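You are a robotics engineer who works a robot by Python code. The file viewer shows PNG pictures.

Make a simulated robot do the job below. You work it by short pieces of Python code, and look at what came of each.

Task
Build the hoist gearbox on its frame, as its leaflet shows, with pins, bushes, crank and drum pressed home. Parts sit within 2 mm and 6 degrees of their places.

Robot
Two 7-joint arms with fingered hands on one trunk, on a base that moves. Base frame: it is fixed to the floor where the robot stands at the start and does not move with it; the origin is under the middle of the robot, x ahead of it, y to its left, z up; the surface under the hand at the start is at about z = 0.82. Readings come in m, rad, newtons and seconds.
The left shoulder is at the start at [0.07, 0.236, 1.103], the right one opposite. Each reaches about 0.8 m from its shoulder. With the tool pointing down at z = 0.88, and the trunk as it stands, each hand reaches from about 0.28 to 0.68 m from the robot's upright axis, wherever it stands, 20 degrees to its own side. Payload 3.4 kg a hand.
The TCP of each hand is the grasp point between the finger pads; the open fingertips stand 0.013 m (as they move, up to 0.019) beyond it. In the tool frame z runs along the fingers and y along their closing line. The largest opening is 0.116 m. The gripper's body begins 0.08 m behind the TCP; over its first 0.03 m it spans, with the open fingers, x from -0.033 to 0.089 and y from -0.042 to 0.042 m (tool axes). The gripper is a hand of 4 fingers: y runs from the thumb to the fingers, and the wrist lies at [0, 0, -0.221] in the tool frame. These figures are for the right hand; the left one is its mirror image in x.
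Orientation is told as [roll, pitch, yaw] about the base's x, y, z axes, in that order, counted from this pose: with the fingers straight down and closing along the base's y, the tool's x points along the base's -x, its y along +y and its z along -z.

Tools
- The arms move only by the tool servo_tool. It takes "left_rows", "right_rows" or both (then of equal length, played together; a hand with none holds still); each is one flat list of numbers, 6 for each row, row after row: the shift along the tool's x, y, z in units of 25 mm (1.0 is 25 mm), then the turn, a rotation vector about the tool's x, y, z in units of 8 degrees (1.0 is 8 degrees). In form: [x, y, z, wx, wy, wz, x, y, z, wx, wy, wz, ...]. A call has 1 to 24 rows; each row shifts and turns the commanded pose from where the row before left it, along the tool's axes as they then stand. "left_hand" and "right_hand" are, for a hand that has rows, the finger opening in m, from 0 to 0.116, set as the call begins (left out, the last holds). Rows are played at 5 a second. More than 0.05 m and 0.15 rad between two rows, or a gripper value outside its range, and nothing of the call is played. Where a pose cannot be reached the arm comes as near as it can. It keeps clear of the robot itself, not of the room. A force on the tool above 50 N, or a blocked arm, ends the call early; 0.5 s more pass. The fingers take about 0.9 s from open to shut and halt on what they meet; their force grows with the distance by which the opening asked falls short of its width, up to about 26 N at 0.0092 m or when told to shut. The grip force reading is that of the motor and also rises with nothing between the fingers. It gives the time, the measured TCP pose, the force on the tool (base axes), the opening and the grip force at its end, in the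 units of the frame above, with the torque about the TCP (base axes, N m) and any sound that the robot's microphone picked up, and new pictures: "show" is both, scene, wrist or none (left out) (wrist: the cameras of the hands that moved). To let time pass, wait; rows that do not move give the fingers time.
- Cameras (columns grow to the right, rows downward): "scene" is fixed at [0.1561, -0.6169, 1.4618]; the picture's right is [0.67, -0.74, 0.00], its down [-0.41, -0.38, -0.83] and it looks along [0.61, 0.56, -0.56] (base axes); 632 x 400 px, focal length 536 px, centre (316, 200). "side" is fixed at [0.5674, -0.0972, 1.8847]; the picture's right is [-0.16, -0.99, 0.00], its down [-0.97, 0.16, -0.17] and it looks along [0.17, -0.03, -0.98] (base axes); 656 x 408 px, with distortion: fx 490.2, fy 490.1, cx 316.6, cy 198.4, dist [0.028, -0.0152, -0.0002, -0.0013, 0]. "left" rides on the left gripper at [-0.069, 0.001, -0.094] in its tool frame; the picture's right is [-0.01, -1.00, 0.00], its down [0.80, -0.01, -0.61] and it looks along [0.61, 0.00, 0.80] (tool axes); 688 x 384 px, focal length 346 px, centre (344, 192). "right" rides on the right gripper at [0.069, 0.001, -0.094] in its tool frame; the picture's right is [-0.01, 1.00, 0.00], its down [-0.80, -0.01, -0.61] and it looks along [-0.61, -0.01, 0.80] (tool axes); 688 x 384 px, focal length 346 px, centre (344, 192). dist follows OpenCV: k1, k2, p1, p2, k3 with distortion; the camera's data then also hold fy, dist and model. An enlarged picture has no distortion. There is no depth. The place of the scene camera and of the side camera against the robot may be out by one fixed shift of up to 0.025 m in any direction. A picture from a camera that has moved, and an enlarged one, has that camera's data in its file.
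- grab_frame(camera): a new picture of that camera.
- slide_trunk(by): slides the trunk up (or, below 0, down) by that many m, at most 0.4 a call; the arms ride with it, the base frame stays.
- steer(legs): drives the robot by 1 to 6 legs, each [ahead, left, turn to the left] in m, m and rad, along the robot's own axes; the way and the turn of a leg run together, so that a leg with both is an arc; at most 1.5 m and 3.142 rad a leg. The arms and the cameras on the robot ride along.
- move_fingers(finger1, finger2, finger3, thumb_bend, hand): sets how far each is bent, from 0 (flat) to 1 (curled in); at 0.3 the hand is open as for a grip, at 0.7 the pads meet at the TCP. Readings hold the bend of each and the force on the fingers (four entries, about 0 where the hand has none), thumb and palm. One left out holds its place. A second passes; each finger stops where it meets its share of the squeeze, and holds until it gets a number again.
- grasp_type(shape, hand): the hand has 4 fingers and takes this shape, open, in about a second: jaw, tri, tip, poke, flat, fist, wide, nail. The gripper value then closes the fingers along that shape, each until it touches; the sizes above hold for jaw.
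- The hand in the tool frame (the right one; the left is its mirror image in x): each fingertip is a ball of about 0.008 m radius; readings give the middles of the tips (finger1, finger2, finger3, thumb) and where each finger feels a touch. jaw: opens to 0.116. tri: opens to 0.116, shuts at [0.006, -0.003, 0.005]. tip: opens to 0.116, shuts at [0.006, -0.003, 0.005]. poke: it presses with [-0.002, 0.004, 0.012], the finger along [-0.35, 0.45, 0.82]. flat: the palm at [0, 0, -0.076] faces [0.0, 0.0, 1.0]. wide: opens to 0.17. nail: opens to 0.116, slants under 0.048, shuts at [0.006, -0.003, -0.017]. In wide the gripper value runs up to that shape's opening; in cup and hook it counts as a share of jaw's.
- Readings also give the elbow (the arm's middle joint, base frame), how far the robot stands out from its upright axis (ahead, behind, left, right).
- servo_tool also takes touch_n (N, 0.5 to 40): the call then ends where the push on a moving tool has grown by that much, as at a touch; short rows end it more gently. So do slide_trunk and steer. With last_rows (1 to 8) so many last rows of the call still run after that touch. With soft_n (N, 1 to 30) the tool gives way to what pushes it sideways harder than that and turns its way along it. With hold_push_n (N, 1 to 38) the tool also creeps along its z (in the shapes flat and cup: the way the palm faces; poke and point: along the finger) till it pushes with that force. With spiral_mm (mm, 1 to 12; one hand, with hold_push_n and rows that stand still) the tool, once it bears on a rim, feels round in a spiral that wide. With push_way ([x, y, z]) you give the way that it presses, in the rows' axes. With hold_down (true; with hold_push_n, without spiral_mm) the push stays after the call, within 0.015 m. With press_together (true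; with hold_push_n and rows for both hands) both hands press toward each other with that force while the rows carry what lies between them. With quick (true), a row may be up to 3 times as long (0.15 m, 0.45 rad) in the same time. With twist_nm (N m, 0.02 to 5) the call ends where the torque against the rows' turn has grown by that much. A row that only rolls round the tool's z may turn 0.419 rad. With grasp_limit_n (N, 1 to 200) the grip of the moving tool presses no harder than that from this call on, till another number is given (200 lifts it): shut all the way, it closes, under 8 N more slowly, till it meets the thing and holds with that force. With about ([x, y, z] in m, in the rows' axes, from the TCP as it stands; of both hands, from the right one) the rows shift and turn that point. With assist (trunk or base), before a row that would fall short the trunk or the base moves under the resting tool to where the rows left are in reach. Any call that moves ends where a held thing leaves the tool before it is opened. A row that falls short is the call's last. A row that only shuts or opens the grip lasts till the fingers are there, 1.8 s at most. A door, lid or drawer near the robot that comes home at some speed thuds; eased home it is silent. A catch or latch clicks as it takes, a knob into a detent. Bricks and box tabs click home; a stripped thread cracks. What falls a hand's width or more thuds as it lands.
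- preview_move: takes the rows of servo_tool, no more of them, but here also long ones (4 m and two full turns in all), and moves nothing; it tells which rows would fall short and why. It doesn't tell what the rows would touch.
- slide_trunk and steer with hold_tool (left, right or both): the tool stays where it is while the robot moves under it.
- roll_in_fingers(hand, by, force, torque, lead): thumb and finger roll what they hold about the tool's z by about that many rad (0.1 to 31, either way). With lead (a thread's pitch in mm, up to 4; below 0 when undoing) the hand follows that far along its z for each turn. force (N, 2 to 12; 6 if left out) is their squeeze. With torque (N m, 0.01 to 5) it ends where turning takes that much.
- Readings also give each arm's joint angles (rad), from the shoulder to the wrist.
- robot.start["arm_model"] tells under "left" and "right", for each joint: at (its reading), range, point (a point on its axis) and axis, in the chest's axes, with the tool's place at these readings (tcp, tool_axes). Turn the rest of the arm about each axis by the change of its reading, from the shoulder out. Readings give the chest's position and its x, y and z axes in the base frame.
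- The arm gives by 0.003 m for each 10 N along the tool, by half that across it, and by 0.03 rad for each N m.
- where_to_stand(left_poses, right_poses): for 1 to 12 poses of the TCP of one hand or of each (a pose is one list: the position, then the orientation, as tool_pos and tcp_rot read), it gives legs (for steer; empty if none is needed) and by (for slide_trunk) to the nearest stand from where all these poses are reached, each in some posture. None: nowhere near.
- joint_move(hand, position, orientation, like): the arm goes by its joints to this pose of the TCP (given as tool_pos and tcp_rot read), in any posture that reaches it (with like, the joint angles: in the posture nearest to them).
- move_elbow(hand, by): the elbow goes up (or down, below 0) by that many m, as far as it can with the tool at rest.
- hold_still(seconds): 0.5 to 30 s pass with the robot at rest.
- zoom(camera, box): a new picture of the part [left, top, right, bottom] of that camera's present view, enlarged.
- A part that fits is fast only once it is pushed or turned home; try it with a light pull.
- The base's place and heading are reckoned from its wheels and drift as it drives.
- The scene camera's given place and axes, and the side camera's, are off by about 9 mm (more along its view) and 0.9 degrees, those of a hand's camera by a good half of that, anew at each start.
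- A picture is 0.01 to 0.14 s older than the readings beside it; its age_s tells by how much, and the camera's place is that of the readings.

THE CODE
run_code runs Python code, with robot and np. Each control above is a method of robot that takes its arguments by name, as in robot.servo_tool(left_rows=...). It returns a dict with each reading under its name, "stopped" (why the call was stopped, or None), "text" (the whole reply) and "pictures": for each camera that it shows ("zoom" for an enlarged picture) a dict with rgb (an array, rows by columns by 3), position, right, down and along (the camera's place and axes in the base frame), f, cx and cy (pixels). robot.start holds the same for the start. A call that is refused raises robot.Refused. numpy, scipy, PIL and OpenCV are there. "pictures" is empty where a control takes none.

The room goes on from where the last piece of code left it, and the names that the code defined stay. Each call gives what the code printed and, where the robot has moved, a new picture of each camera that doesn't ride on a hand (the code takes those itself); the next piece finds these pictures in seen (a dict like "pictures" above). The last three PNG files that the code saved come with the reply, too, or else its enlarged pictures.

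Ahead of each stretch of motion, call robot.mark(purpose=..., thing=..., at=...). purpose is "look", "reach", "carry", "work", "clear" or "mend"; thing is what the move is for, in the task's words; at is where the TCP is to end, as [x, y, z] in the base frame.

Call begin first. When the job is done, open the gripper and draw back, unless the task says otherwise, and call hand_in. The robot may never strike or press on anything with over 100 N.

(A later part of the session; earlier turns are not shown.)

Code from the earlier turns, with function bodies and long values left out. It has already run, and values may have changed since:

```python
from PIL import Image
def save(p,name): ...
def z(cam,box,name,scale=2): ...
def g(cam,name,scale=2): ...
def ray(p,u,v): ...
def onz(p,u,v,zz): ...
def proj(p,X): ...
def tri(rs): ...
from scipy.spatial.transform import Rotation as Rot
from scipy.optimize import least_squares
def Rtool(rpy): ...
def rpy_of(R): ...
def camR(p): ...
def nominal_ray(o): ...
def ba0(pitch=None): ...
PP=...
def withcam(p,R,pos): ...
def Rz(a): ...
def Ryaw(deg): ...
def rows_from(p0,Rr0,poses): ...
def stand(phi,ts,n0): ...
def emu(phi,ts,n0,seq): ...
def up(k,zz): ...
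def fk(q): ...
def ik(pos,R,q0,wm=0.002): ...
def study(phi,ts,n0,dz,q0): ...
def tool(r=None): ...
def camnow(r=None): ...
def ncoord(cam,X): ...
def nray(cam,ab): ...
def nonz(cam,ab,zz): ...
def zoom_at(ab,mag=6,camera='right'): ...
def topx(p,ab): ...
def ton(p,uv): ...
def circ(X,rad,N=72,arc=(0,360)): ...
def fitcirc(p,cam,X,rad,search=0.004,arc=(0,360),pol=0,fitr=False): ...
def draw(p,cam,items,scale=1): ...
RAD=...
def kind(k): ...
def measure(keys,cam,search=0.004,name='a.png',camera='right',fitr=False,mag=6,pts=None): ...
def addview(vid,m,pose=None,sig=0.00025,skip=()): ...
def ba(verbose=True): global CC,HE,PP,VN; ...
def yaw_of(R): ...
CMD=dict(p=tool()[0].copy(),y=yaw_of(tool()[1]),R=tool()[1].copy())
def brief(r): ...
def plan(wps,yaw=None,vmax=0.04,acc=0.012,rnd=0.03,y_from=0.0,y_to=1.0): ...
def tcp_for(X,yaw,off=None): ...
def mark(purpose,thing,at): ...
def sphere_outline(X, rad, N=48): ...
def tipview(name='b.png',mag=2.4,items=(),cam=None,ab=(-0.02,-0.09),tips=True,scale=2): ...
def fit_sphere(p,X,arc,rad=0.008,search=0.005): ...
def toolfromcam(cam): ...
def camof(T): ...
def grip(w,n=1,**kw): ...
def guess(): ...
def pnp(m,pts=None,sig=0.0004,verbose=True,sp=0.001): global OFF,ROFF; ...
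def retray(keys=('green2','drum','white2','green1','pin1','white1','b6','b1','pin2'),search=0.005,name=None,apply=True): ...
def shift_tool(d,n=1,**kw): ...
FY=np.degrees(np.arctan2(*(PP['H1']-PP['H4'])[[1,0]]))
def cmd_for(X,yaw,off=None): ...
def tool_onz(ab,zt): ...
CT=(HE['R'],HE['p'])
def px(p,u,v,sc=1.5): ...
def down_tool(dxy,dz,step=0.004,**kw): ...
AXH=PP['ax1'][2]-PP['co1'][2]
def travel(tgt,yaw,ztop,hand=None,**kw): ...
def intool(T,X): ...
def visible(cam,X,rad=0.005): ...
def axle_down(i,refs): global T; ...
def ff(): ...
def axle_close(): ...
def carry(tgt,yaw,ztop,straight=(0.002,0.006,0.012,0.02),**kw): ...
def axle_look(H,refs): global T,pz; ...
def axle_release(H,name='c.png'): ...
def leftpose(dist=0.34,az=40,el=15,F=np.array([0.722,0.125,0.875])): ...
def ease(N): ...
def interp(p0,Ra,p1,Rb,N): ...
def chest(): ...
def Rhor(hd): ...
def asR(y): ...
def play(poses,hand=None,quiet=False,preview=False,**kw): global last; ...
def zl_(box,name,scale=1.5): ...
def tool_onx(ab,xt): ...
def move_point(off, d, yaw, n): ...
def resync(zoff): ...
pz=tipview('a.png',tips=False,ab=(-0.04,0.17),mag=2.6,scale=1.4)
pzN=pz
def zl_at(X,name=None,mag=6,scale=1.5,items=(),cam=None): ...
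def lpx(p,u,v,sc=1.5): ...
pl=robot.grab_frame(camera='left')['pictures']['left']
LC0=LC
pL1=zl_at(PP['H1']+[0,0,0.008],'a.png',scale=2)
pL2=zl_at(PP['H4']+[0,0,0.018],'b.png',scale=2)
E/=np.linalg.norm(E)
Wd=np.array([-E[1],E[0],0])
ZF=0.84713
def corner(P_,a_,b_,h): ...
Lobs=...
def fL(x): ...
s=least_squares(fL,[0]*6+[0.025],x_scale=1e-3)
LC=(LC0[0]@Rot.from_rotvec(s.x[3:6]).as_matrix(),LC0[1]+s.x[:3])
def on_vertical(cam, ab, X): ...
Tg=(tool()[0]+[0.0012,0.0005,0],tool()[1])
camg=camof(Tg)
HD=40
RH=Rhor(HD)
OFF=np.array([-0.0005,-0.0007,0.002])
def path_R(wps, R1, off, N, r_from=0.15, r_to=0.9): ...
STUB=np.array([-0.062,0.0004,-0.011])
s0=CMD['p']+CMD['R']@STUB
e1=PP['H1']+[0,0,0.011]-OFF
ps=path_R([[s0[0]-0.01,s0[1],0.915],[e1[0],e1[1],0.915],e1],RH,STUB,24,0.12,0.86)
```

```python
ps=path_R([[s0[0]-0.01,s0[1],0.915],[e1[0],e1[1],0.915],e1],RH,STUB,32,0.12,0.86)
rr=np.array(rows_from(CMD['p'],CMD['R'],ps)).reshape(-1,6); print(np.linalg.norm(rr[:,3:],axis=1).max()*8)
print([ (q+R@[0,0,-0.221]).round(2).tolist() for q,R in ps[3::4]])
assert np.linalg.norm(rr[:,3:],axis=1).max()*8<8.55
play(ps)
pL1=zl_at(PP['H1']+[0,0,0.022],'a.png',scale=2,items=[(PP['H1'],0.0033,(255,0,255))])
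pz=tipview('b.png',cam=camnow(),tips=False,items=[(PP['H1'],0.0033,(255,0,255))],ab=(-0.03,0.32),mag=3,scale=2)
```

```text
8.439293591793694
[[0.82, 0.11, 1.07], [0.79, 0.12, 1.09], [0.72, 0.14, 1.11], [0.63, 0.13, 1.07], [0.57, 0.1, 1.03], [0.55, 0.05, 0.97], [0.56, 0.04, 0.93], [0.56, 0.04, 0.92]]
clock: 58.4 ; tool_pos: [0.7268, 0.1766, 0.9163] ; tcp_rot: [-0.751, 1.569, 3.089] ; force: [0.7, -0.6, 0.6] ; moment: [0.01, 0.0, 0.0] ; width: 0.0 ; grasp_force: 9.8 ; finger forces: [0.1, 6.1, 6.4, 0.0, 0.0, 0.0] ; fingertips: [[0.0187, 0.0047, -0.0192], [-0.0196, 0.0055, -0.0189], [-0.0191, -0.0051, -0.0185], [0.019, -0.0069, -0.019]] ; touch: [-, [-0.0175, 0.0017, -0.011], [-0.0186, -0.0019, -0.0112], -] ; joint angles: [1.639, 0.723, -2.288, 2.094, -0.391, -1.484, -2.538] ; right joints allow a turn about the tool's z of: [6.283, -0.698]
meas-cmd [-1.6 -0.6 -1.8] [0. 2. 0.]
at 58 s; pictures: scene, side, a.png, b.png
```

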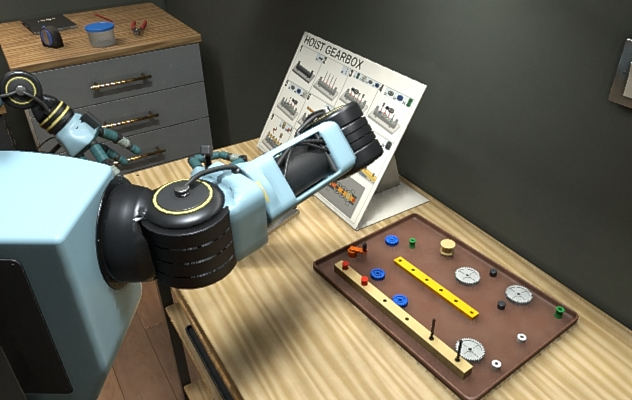

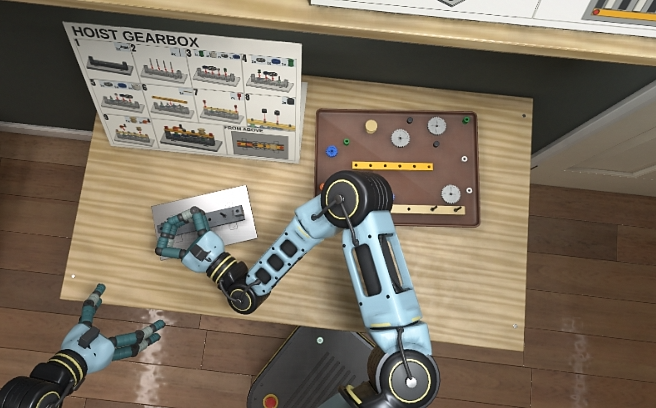

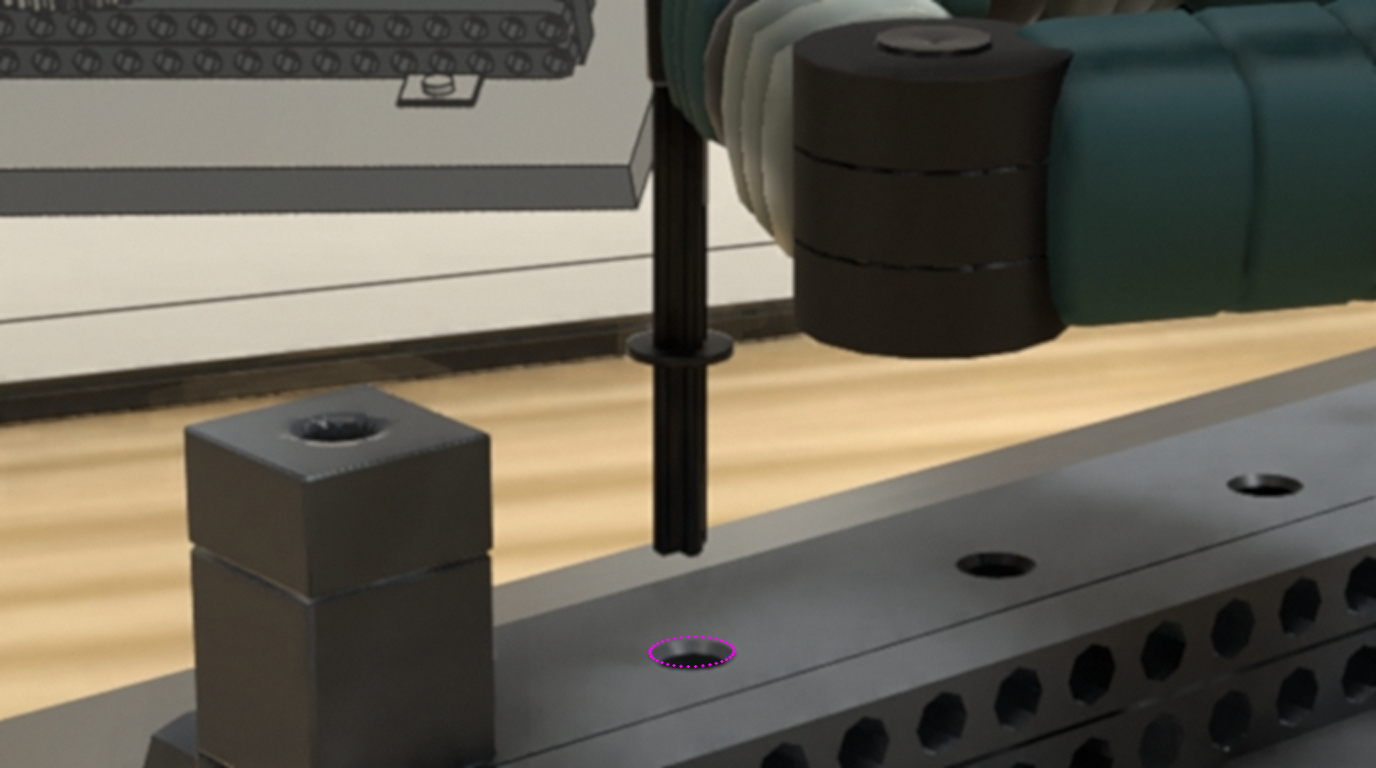

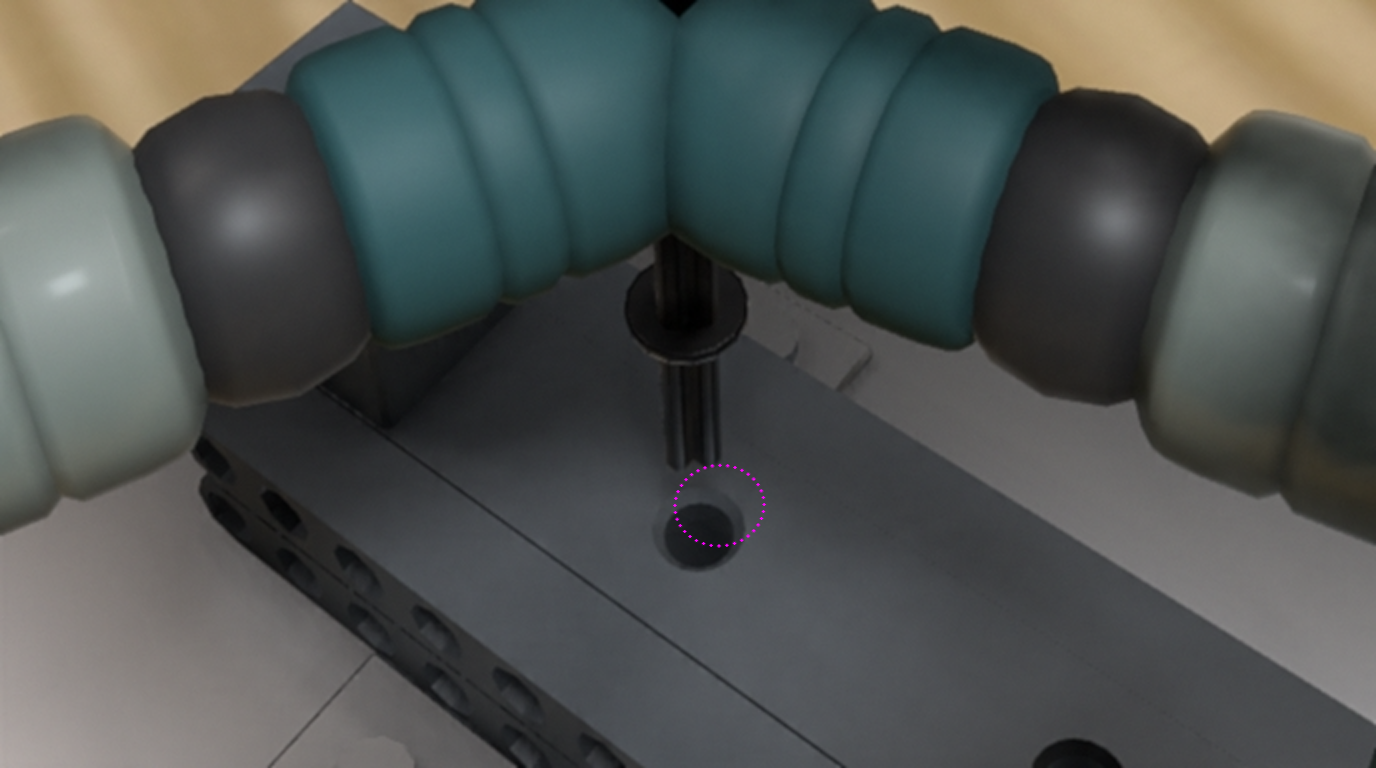

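```python
def lcfix(pairs):
    # small rotation of the left camera so that known points fit
    global LC
    e=np.mean([ab-ncoord(LC,X)[0] for X,ab in pairs],0); LC=(LC[0]@Rot.from_rotvec([e[1],-e[0],0]).as_matrix(),LC[1]); print('left shift mm',(e*330).round(2))
lcfix([(PP['H1'],lpx(pL1,692,654,2)),(PP['H2'],lpx(pL1,996,565,2)),(PP['H3'],lpx(pL1,1265,485,2))])
OFF=np.array([0,0,-0.001]); cam=camof((guess()[0],tool()[1])); m=measure(['H2','H3'],cam,search=0.003,name='a.png'); m['H1']=px(pz,699,531,2)
T=pnp(m,sp=0.002,sig=0.0005); cam=camof(T)
for nme,uvr,uvl in (('stub',(693,445),(680,549)),('collar',(686,307),(681,346))):
    X,e=tri([nray(cam,px(pz,*uvr,sc=2)),nray(LC,lpx(pL1,*uvl,sc=2))]); print(nme,((X-PP['H1'])*1e3).round(2),np.round(np.array(e)*1e3,2),(intool(T,X)*1e3).round(2), 'left only',np.array(on_vertical(LC,lpx(pL1,*uvl,sc=2),PP['H1']))*1e3)
```

```text
left shift mm [-0.07 -0.24]
H2 [-0.27  0.82] r 3.28 sc 9.3 | H3 [-1.08  1.51] r 3.28 sc 0.9 | 
pnp corr [ 0.3  -1.15  2.14 -0.92 -0.04  2.07] OFF [-0.23 -1.34  0.87] res [-6.3  3.2  2.4 -3.1  0.2  0.2]
stub [0.67 0.83 8.9 ] [0.27 0.27] [-62.99  -0.46  -9.63] left only [ 8.55885742e+02 -8.43664301e-01]
collar [ 0.42  0.56 25.42] [0.22 0.22] [-46.47  -0.42 -10.03] left only [ 8.72411706e+02 -5.22369372e-01]
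at 58 s; pictures: a.png
```

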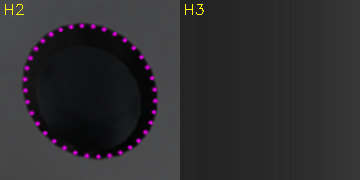

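```python
m.pop('H3'); OFF=np.array([0,0,-0.001]); T=pnp(m,sp=0.002,sig=0.0004); cam=camof(T)
for nme,uvr,uvl in (('collar',(686,307),(681,346)),('stub',(693,445),(680,549))):
    X,e=tri([nray(cam,px(pz,*uvr,sc=2)),nray(LC,lpx(pL1,*uvl,sc=2))]); print(nme,((X-PP['H1'])*1e3).round(2),np.round(np.array(e)*1e3,2),(intool(T,X)*1e3).round(2))
d=PP['H1']+[0,0,0.002]-X
def shift(d,n=1,**kw):
    p0=CMD['p'].copy(); d=np.array(d,float)
    return play([(p0+np.array([d[0],d[1],d[2]*(i+1)/n]),CMD['y']) for i in range(n)],**kw)
shift(d,3,quiet=True)
pL1=zl_at(PP['H1']+[0,0,0.01],'a.png',scale=2,items=[(PP['H1'],0.0033,(255,0,255))])
pz=tipview('b.png',cam=camof(guess()),tips=False,items=[(PP['H1'],0.0034,(255,0,255))],ab=(-0.02,0.36),mag=6,scale=1.5)
```

```text
pnp corr [ 0.78 -0.77  0.73  0.63  0.01 -1.6 ] OFF [ 0.26 -0.95 -0.55] res [-1.   2.   1.2 -2.5]
collar [ 0.3   0.48 25.33] [0.06 0.06] [-45.14  -0.37 -10.84]
stub [0.57 0.8  8.85] [0.16 0.16] [-61.61  -0.41 -10.42]
meas-cmd [-2.2 -1.5  0.1] [-0.  1. -1.]
at 59 s; pictures: scene, side, a.png, b.png
```

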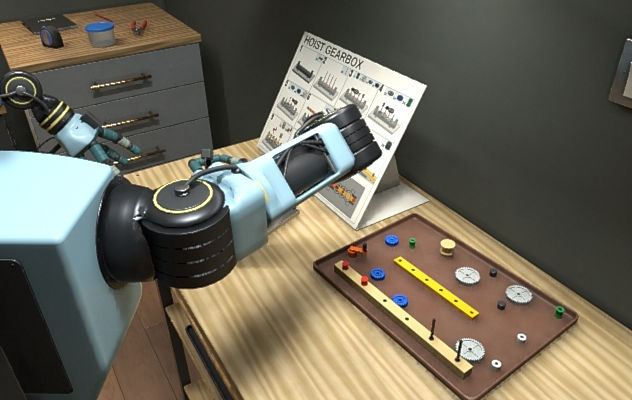

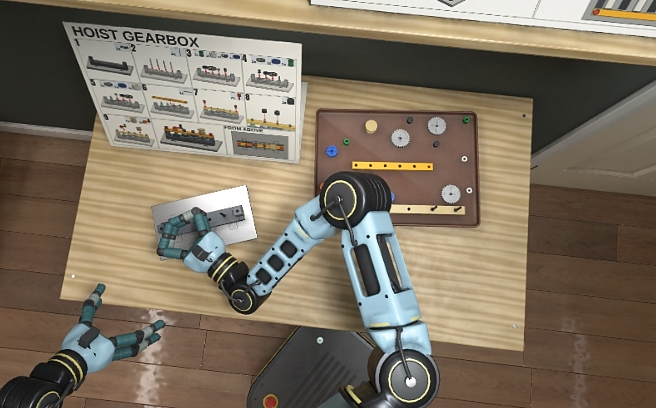

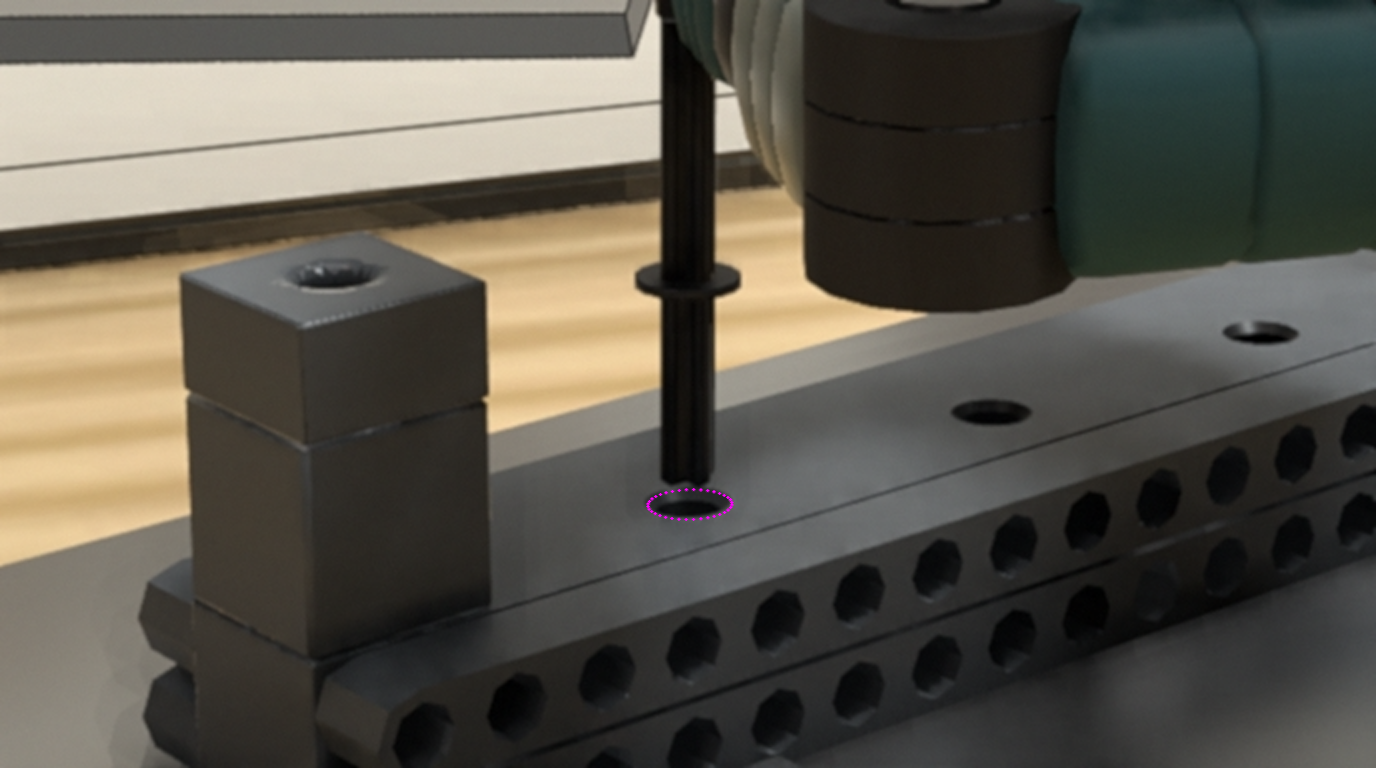

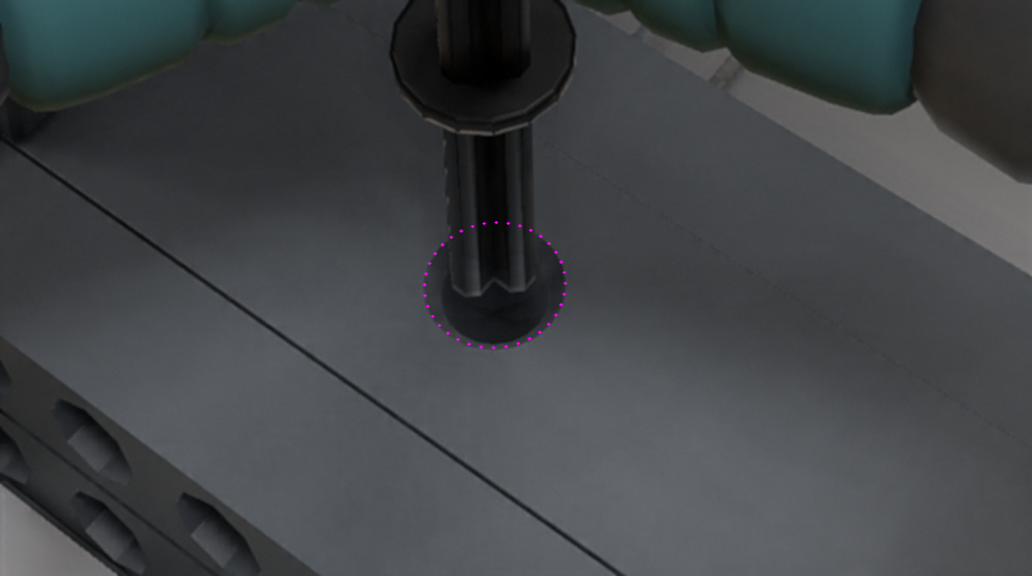

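```python
def feed(dzs,dxy=(0,0),**kw):
    p0=CMD['p'].copy(); return play([(p0+np.array([dxy[0],dxy[1],-dz]),CMD['y']) for dz in np.cumsum(dzs)],**kw)
feed([0.0008]*6+[0.0012,0.0016,0.002,0.002,0.0014],dxy=(-0.0001,-0.0001),touch_n=3)
pL1=zl_at(PP['H1']+[0,0,0.01],'a.png',scale=1.5)
```

```text
clock: 61.9 ; tool_pos: [0.7262, 0.1753, 0.8979] ; tcp_rot: [-0.671, 1.569, -3.115] ; force: [-0.7, 0.5, 0.5] ; moment: [0.01, 0.01, 0.04] ; width: 0.0 ; grasp_force: 10.2 ; finger forces: [0.1, 6.1, 6.6, 0.1, 0.0, 0.0] ; fingertips: [[0.0187, 0.0047, -0.0192], [-0.0196, 0.0055, -0.0189], [-0.0191, -0.0051, -0.0185], [0.019, -0.0069, -0.019]] ; touch: [-, [-0.0189, 0.0018, -0.0108], [-0.019, -0.0023, -0.0117], -] ; joint angles: [1.588, 0.698, -2.3, 2.051, -0.426, -1.496, -2.506] ; right joints allow a turn about the tool's z of: [6.283, -0.698]
meas-cmd [-1.5 -1.  -0.4] [-0.  2. -1.]
at 62 s; pictures: scene, side, a.png
```

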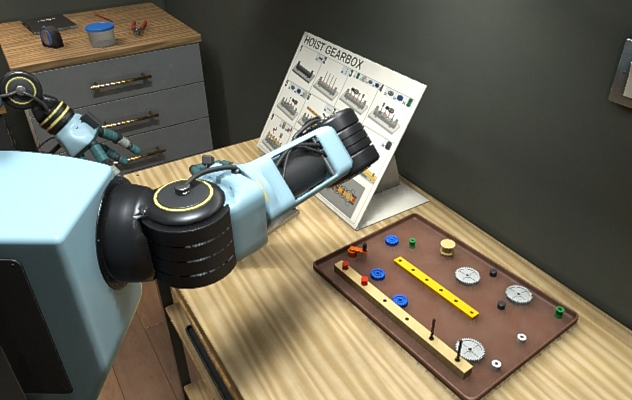

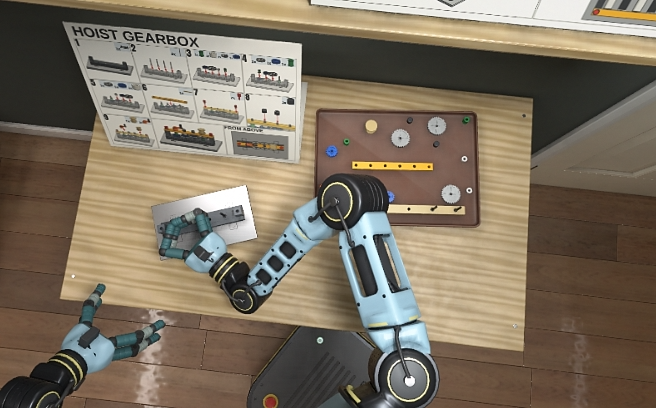

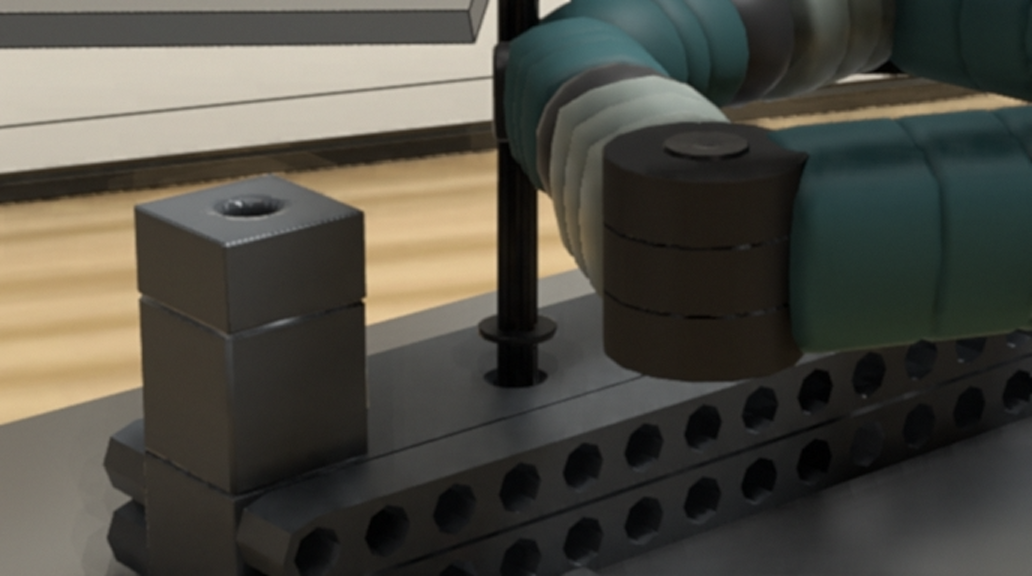

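```python
mark('clear','axle 2',CMD['p']+[0,0,0.04])
grip(0.014,n=2,quiet=True)
pL1=zl_at(PP['H1']+[0,0,0.015],'a.png',scale=1,items=[(PP['H1']+[0,0,0.0006],0.00415,(255,0,255))])
OFF=np.array([-0.002,0.0003,0.002]); YP=72; PINCH=np.array([0.019,0,0.005])
tgt=cmd_for(PP['ax3']+[0,0,0.02],YP); p0=CMD['p'].copy(); zt=RH[:,2]
ps=path_R([p0-0.015*zt+[0,0,0.012],p0-0.02*zt+[0,0,0.06],[0.70,-0.05,0.98],[tgt[0],tgt[1]+0.01,0.96],tgt],Ryaw(YP),np.zeros(3),40,0.05,0.66)
rr=np.array(rows_from(CMD['p'],CMD['R'],ps)).reshape(-1,6); print(np.linalg.norm(rr[:,3:],axis=1).max()*8,np.linalg.norm(rr[:,:3],axis=1).max()*25)
for q,R in ps[:26:2]: print(q.round(3),(q+R@[-0.03,0.06,-0.045]).round(3),(q+R@[-0.03,-0.06,-0.045]).round(3),(q+R@[0,0,-0.221]).round(2))
play(ps[1::2],preview=True)
```

```text
meas-cmd [-1.7 -1.  -0.4] [-0.  1. -1.]
Traceback (most recent call last):
  File "code57", line 7, in <module>
    ps=path_R([p0-0.015*zt+[0,0,0.012],p0-0.02*zt+[0,0,0.06],[0.70,-0.05,0.98],[tgt[0],tgt[1]+0.01,0.96],tgt],Ryaw(YP),np.zeros(3),40,0.05,0.66)
  File "code51", line 27, in path_R
    dense=np.array([CMD['p']]+[q for q,_ in plan(wps,None,vmax=0.008,acc=0.008)]); CMD['p']=sav; CMD['y']=y_
                                            ~~~~^^^^^^^^^^^^^^^^^^^^^^^^^^^^^^^
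  File "code21", line 70, in plan
    return [(np.array([np.interp(k*L,sl,dense[:,j]) for j in range(3)]),y0+(y1-y0)*k2) for k,k2 in zip(f,fy)]
                                                                                                       ^
UnboundLocalError: cannot access local variable 'f' where it is not associated with a value
at 63 s; pictures: scene, side, a.png
```

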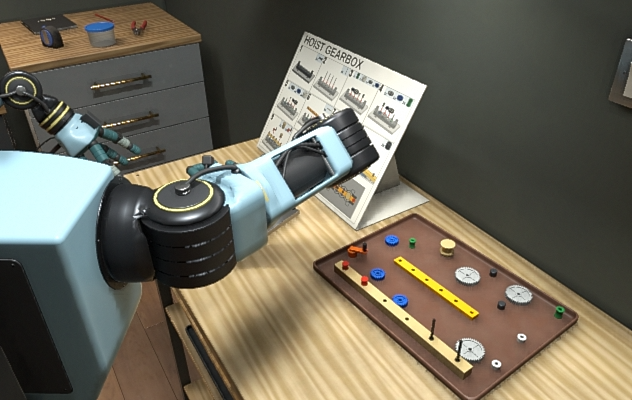

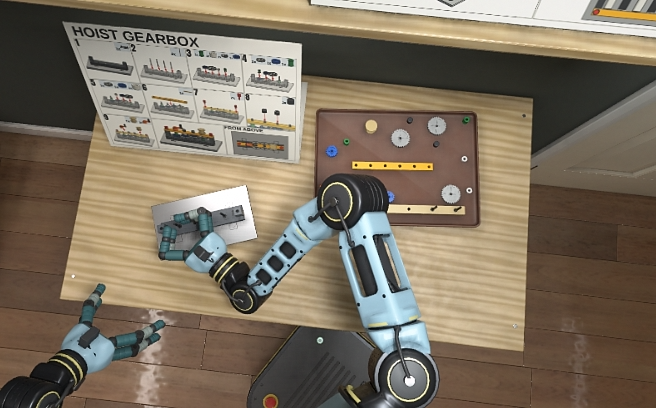

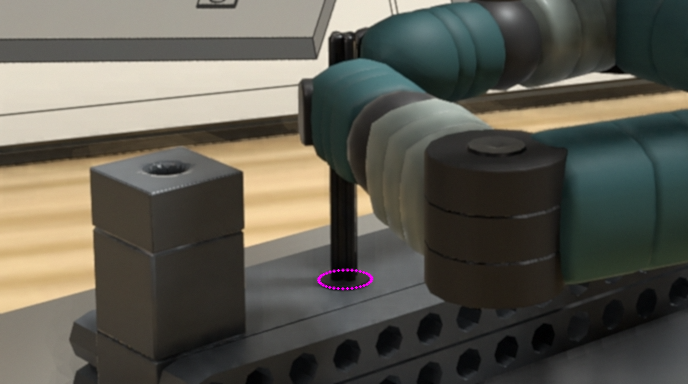

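```python
CMD['y']=RH
from scipy.interpolate import PchipInterpolator
def keypath(keys,R1,rkeys):
    # keys: (row, position); rkeys: (row, share of the turn)
    N=keys[-1][0]; fp=PchipInterpolator([0]+[k for k,_ in keys],np.array([CMD['p']]+[q for _,q in keys])); fr=PchipInterpolator(*zip(*rkeys))
    rv=Rot.from_matrix(CMD['R'].T@R1).as_rotvec()
    return [(fp(i),CMD['R']@Rot.from_rotvec(rv*float(fr(i))).as_matrix()) for i in range(1,N+1)]
ps=keypath([(1,p0+[0,0,0.006]),(3,p0+[0,0,0.035]-0.003*zt),(7,np.array([0.715,0.15,0.975])),(17,np.array([0.71,0.0,0.985])),(24,np.array([0.68,-0.2,0.97])),(29,np.array([tgt[0],tgt[1]+0.01,0.94])),(32,tgt)],Ryaw(YP),[(0,0),(3,0),(5,0.06),(23,0.93),(25,1),(32,1)])
rr=np.array(rows_from(CMD['p'],CMD['R'],ps)).reshape(-1,6); print(np.linalg.norm(rr[:,3:],axis=1).max()*8,np.linalg.norm(rr[:,:3],axis=1).max()*25)
for q,R in ps[:26:3]: print(q.round(3),(q+R@[-0.03,0.06,-0.045]).round(3),(q+R@[-0.03,-0.06,-0.045]).round(3),(q+R@[0,0,-0.221]).round(2))
play(ps[1::2],preview=True)
```

```text
8.521413661807436 35.28672593537531
[0.728 0.176 0.904] [0.732 0.101 0.874] [0.655 0.193 0.874] [0.56 0.03 0.9 ]
[0.723 0.171 0.946] [0.723 0.097 0.915] [0.65  0.192 0.919] [0.55 0.04 0.95]
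[0.715 0.15  0.975] [0.692 0.083 0.936] [0.645 0.189 0.966] [0.52 0.05 1.  ]
[0.713 0.118 0.98 ] [0.666 0.067 0.94 ] [0.656 0.174 0.993] [0.51 0.07 1.04]
[0.712 0.074 0.983] [0.643 0.046 0.952] [0.68  0.139 1.018] [0.52 0.07 1.09]
[0.711 0.02  0.985] [0.631 0.019 0.971] [0.71  0.082 1.036] [0.56 0.05 1.14]
[ 0.704 -0.049  0.983] [ 0.628 -0.025  0.991] [ 0.734 -0.     1.04 ] [ 0.61 -0.01  1.18]
[ 0.689 -0.14   0.976] [ 0.625 -0.1    1.006] [ 0.742 -0.111  1.03 ] [ 0.65 -0.12  1.19]
[ 0.677 -0.231  0.966] [ 0.629 -0.184  1.011] [ 0.743 -0.221  1.011] [ 0.68 -0.23  1.19]
16 rows: every row is in reach
at 63 s; pictures: scene, side
```

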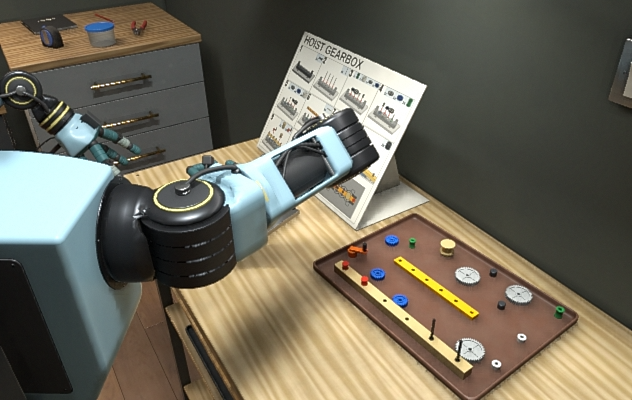

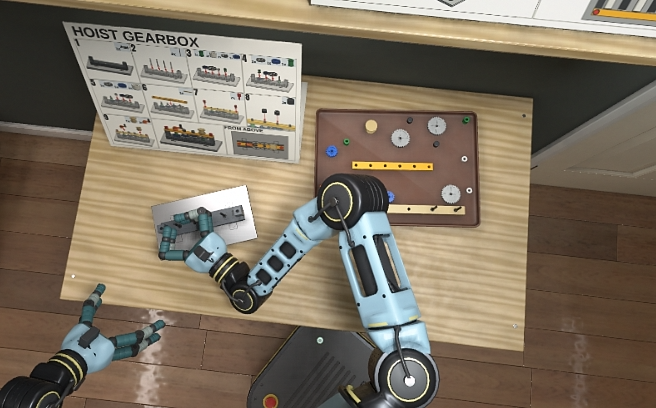

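```python
mark('reach','axle 3',tcp_for(PP['ax3']-[0,0,0.008],YP))
play(ps[:24],quiet=True)
last=robot.grasp_type(shape='tip',hand='right')
play(ps[24:],hand=0.016); CMD['y']=YP; CMD['R']=Ryaw(YP); ROFF=tool()[1]@CMD['R'].T
g('right','c.png',1.2)
```

```text
meas-cmd [-2.5 -1.9 -0.5] [ 2.  1. -0.]
clock: 71.6 ; tool_pos: [0.6664, -0.3493, 0.9023] ; tcp_rot: [0.003, -0.003, 1.256] ; force: [0.5, -0.1, 0.3] ; moment: [0.0, 0.01, -0.02] ; width: 0.0148 ; grasp_force: 0.1 ; finger forces: [0.0, 0.0, 0.0, 0.0, 0.0, 0.0] ; fingertips: [[0.0192, 0.0124, 0.0034], [-0.0187, 0.0119, 0.0025], [-0.0191, -0.0117, 0.0026], [0.0189, -0.0145, 0.0044]] ; joint angles: [1.534, 2.4, -1.491, 2.22, 1.628, -1.597, -2.299] ; right joints allow a turn about the tool's z of: [5.236, -0.698]
meas-cmd [-2.5 -0.8 -0.1] [ 4.  2. -1.]
at 72 s; pictures: scene, side, c.png
```

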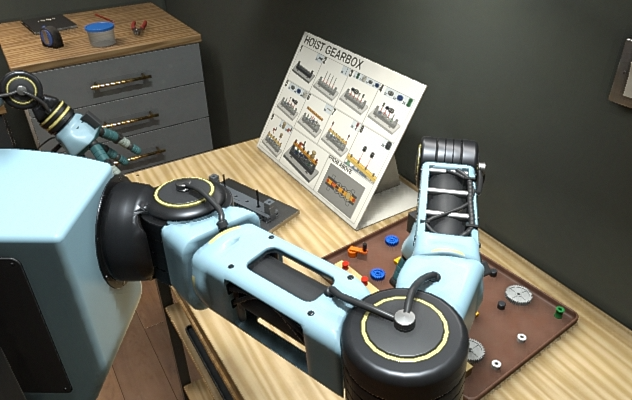

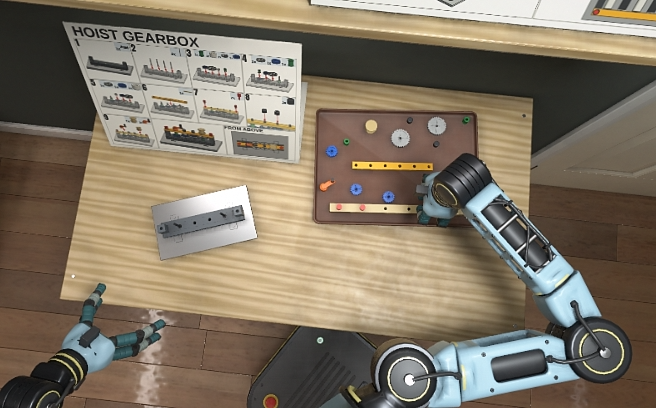

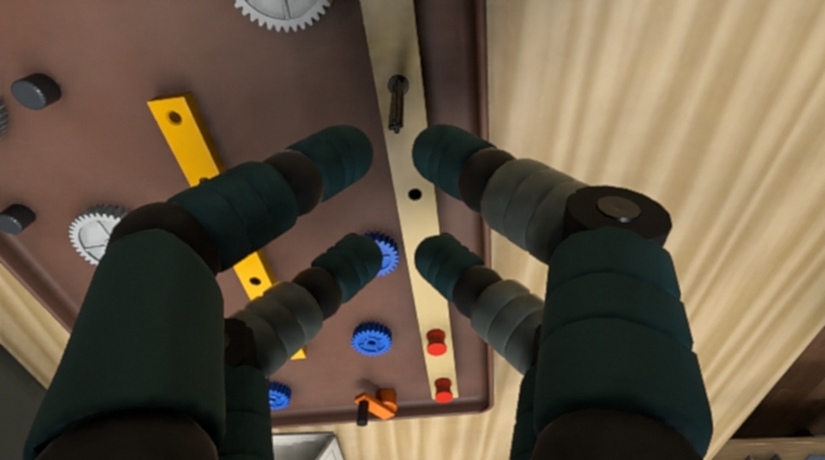

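```python
def axle_down(i,refs,hand=None):
    global T
    cam=camof(guess()); m=measure(refs+['co%d'%i],cam,search=0.004,name='a.png')
    T=pnp({k:m[k] for k in refs}); C=nonz(camof(T),m['co%d'%i],PP['co1'][2]); print('collar moved',((C-PP['co%d'%i])*1e3).round(2))
    PP['co%d'%i]=C; PP['ax%d'%i]=C+[0,0,AXH]
    d=C+[0,0,AXH-0.0075]-(T[0]+T[1]@np.array([0.0193,0,0.005])); print('move',(d*1e3).round(2))
    play(plan([CMD['p']+d*[1,1,0.4],CMD['p']+d],vmax=0.012,acc=0.005,rnd=0.005),hand=hand)
    cam=camof(guess()); p=zoom_at(ncoord(cam,C)[0]); C2,_,sc=fitcirc(p,cam,C,0.00415,0.002)
    print('collar in tool',(intool(guess(),C2)*1e3).round(2),sc)
    return tipview('b.png',cam=cam,tips=False,items=[(C2,0.00415,(255,0,255)),(C2+[0,0,AXH],0.0024,(255,0,255))],ab=(-0.03,-0.22),mag=4.5,scale=1)
OFF=np.array([-0.002,0.0,0.0]); MOFF=np.array([-0.002,-0.001,0])
pz=axle_down(3,['b3','pin1','pin2'],hand=0.019)
```

```text
b3 [1.04 0.69] r 3.30 sc 12.1 | pin1 [0.85 1.53] r 6.00 sc 7.6 | pin2 [0.8  1.24] r 6.00 sc 8.5 | co3 [0.67 0.54] r 4.15 sc 7.6 | 
pnp corr [-0.32  0.09 -0.68 -0.43 -0.28  0.38] OFF [-2.48 -0.19 -0.73] res [-0.1  0.3 -0.1 -0.2  0.2 -0.2]
collar moved [0.12 0.11 0.01]
move [  0.61   0.69 -24.74]
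clock: 72.8 ; tool_pos: [0.6665, -0.349, 0.8775] ; tcp_rot: [0.003, -0.003, 1.256] ; force: [0.6, 0.7, -0.5] ; moment: [0.02, 0.0, -0.02] ; width: 0.0195 ; grasp_force: 0.0 ; finger forces: [0.0, 0.1, 0.0, 0.1, 0.0, 0.0] ; fingertips: [[0.0184, 0.0186, 0.0049], [-0.0188, 0.0186, 0.0049], [-0.0193, -0.0179, 0.0045], [0.0201, -0.0172, 0.004]] ; joint angles: [1.524, 2.398, -1.56, 2.224, 1.588, -1.531, -2.295] ; right joints allow a turn about the tool's z of: [5.236, -0.698]
meas-cmd [-3.  -1.2 -0.2] [ 4.  2. -1.]
collar in tool [19.5  -0.49 36.66] 7.603708014292374
at 73 s; pictures: scene, side, a.png, b.png
```

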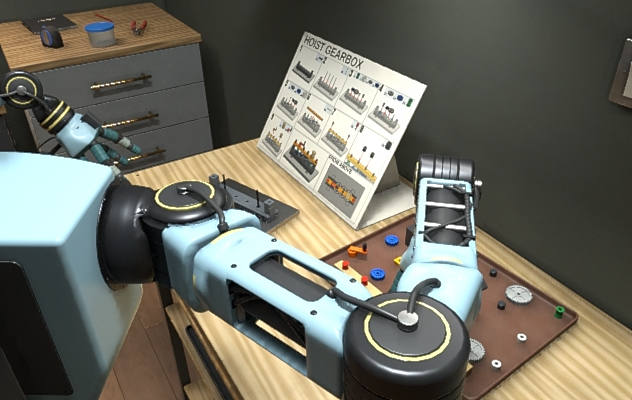

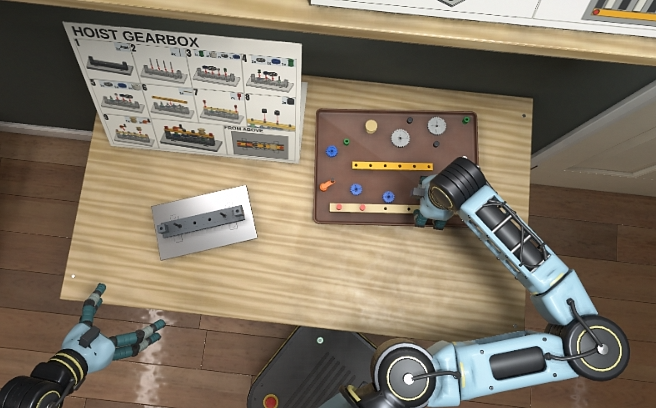

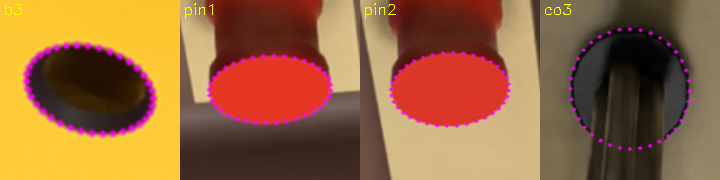

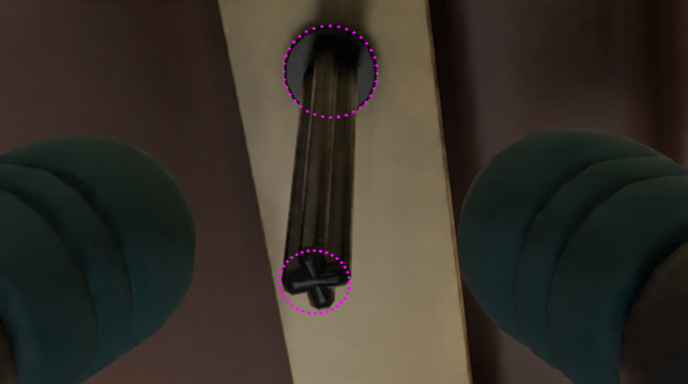

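```python
def axle_close():
    grip(0.0036,n=1,quiet=True,grasp_limit_n=10); grip(0.0004,n=3)
    return ff()[0]>2 and ff()[4]>2
def axle_look(H,refs):
    global T,pz,pL1
    cam=camof(guess()); m=measure([H]+refs,cam,search=0.003,name=None); T=pnp(m)
    pz=zoom_at((-0.03,-0.25),3.5)
    C,rd,sc=fitcirc(pz,CT,np.array([0.0187,0,0.0368]),0.00415,0.003,arc=(-110,110))
    ht=intool(T,PP[H]); print('collar',(C*1e3).round(2),sc,'hole',(ht*1e3).round(2))
    Image.fromarray(draw(pz,CT,[(C,0.00415,(255,0,255)),(ht,0.00335,(0,255,0)),(np.array([0.0187,0,-0.0024]),0.0024,(255,255,0))],1.5)).save('a.png')
    pL1=zl_at(PP[H]+[0,0,0.018],'b.png',scale=2,items=[(PP[H],0.0033,(255,0,255))])
    return C,ht
if axle_close():
    OFF=np.array([-0.0005,-0.0007,-0.0002]); mark('carry','axle 3',tcp_for(PP['H3']+[0,0,0.033],FY))
    carry(cmd_for(PP['H3']+[0,0,0.0535],FY),FY,0.96)
    RAD['H']=0.00335
    C,ht=axle_look('H3',[])
```

```text
meas-cmd [-3.1 -1.3 -0.2] [ 3.  0. -1.]
clock: 75.0 ; tool_pos: [0.6664, -0.3491, 0.8775] ; tcp_rot: [0.001, -0.003, 1.256] ; force: [-0.8, 0.3, 1.9] ; mean force: [0.05, 0.0, -0.17] ; moment: [-0.01, 0.01, -0.04] ; width: 0.0052 ; grasp_force: 10.0 ; finger forces: [7.4, 0.1, 0.0, 0.0, 7.5, 0.1] ; fingertips: [[0.0192, 0.0076, 0.0024], [-0.0189, 0.0053, 0.0034], [-0.0194, -0.0065, 0.0026], [0.0186, -0.009, 0.003]] ; touch: [[0.0197, 0.0014, 0.0031], -, -, [0.0188, -0.0026, 0.0025]] ; joint angles: [1.524, 2.398, -1.56, 2.224, 1.588, -1.531, -2.295] ; right joints allow a turn about the tool's z of: [5.236, -0.698]
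meas-cmd [-3.1 -1.3 -0.2] [ 3.  0. -1.]
clock: 79.8 ; tool_pos: [0.7207, 0.1249, 0.9065] ; tcp_rot: [0.001, -0.001, 1.623] ; force: [0.1, 0.0, -0.2] ; moment: [-0.05, -0.04, 0.01] ; width: 0.0052 ; grasp_force: 10.0 ; finger forces: [7.4, 0.0, 0.0, 0.0, 7.4, 0.0] ; fingertips: [[0.0192, 0.0076, 0.0024], [-0.0189, 0.0053, 0.0034], [-0.0194, -0.0065, 0.0026], [0.0186, -0.009, 0.003]] ; touch: [[0.0191, 0.0013, 0.0033], -, -, [0.0187, -0.0032, 0.0029]] ; joint angles: [1.445, 0.698, -1.319, 1.508, 1.463, -1.731, -1.698] ; right joints allow a turn about the tool's z of: [4.712, -1.222]
meas-cmd [-1.8  0.   0.7] [1. 1. 2.]
H3 [ 0.36 -0.63] r 3.35 sc 8.6 | 
pnp corr [-0.02  0.37  0.12  0.03  0.    0.  ] OFF [-0.94 -0.08  0.21] res [0. 0.]
collar [18.64 -0.77 36.8 ] 7.907754795265092 hole [19.7  -0.43 58.89]
at 80 s; pictures: scene, side, a.png, b.png
```

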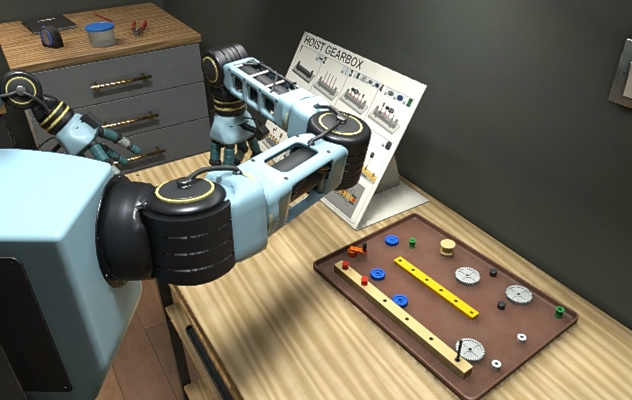

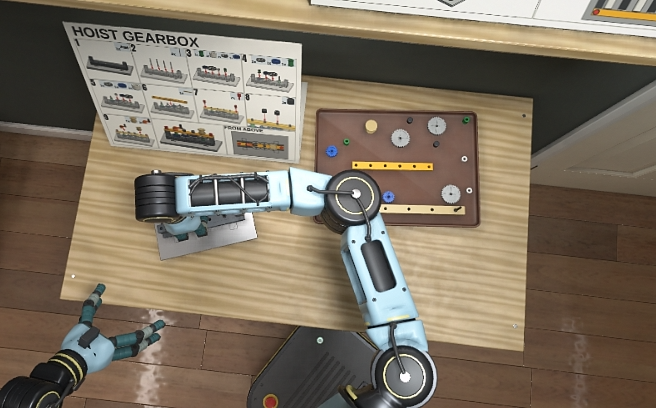

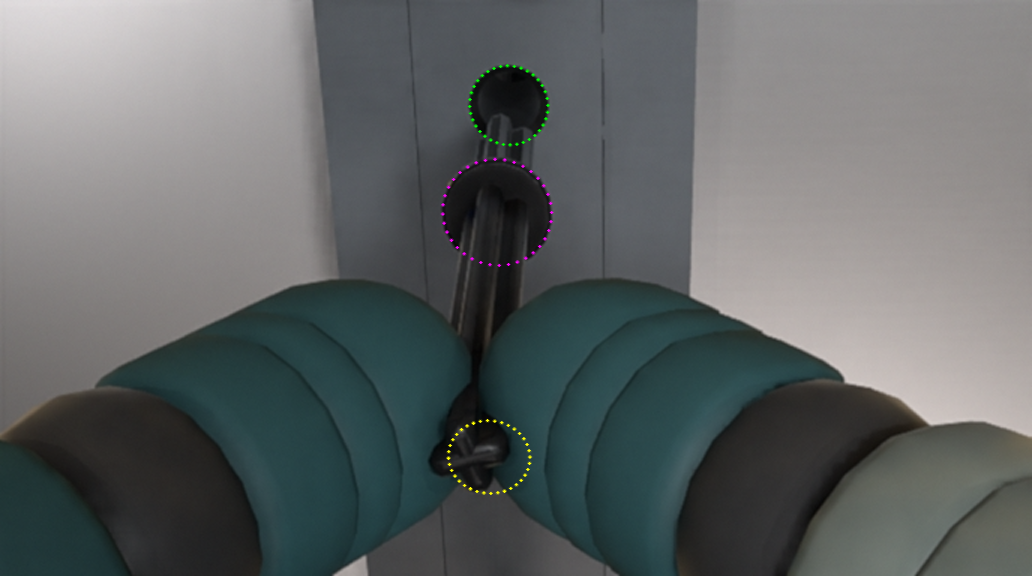

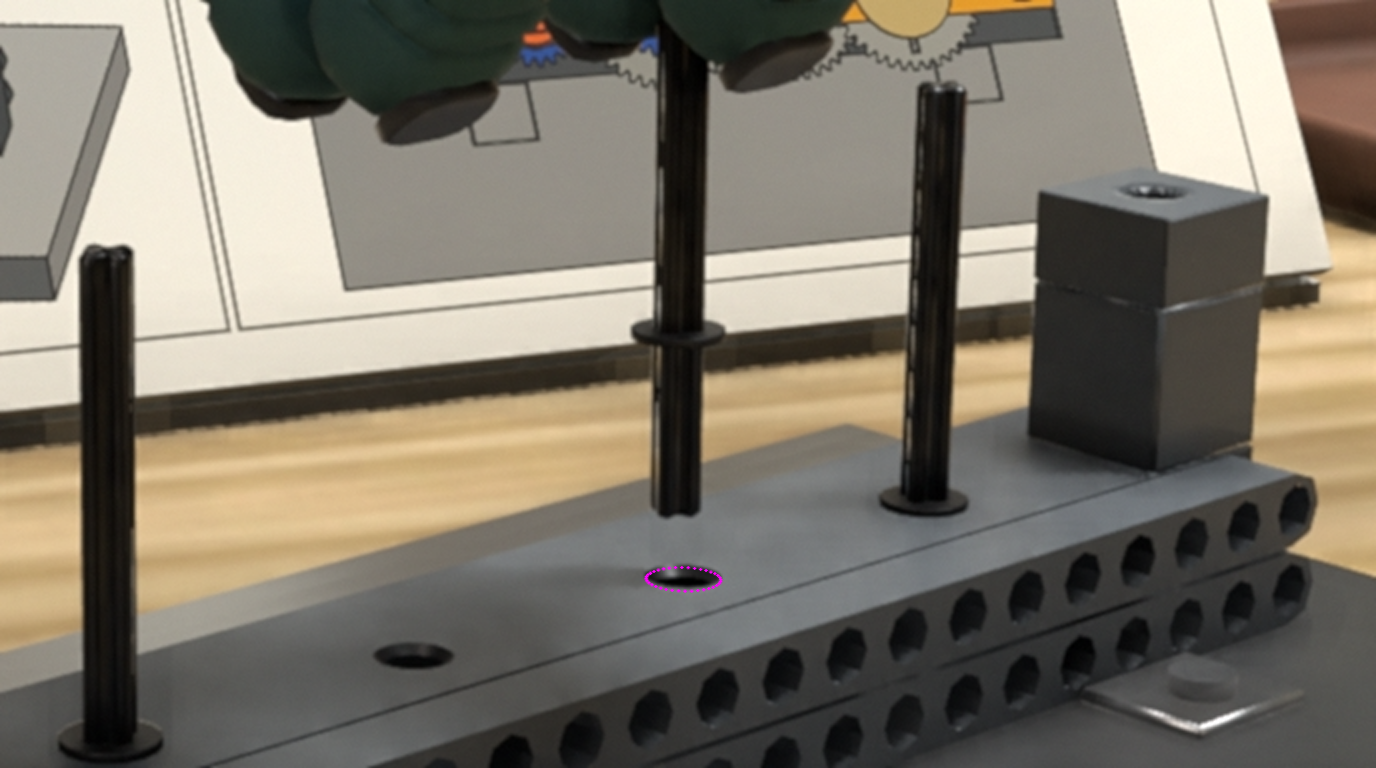

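```python
d=CMD['R']@np.array([0.00085,0.00019,0])
feed([0.0015,0.0015,0.001]+[0.0007]*6+[0.0012,0.002,0.003,0.003,0.0022,0.001],dxy=d[:2],touch_n=3)
pL1=zl_at(PP['H3']+[0,0,0.018],'b.png',scale=1)
```

```text
clock: 83.1 ; tool_pos: [0.7204, 0.1229, 0.8852] ; tcp_rot: [0.001, -0.001, 1.623] ; force: [-0.1, 0.1, -0.5] ; moment: [-0.02, -0.01, 0.01] ; width: 0.0052 ; grasp_force: 10.3 ; finger forces: [7.5, 0.1, 0.0, 0.0, 7.3, 0.1] ; fingertips: [[0.0192, 0.0076, 0.0024], [-0.0189, 0.0053, 0.0034], [-0.0194, -0.0065, 0.0026], [0.0186, -0.009, 0.003]] ; touch: [[0.0186, 0.001, 0.0032], -, -, [0.0194, -0.0034, 0.0024]] ; joint angles: [1.407, 0.707, -1.33, 1.517, 1.438, -1.691, -1.7] ; right joints allow a turn about the tool's z of: [4.712, -1.222]
meas-cmd [-1.9 -1.1 -0. ] [1. 1. 2.]
at 83 s; pictures: scene, side, b.png
```

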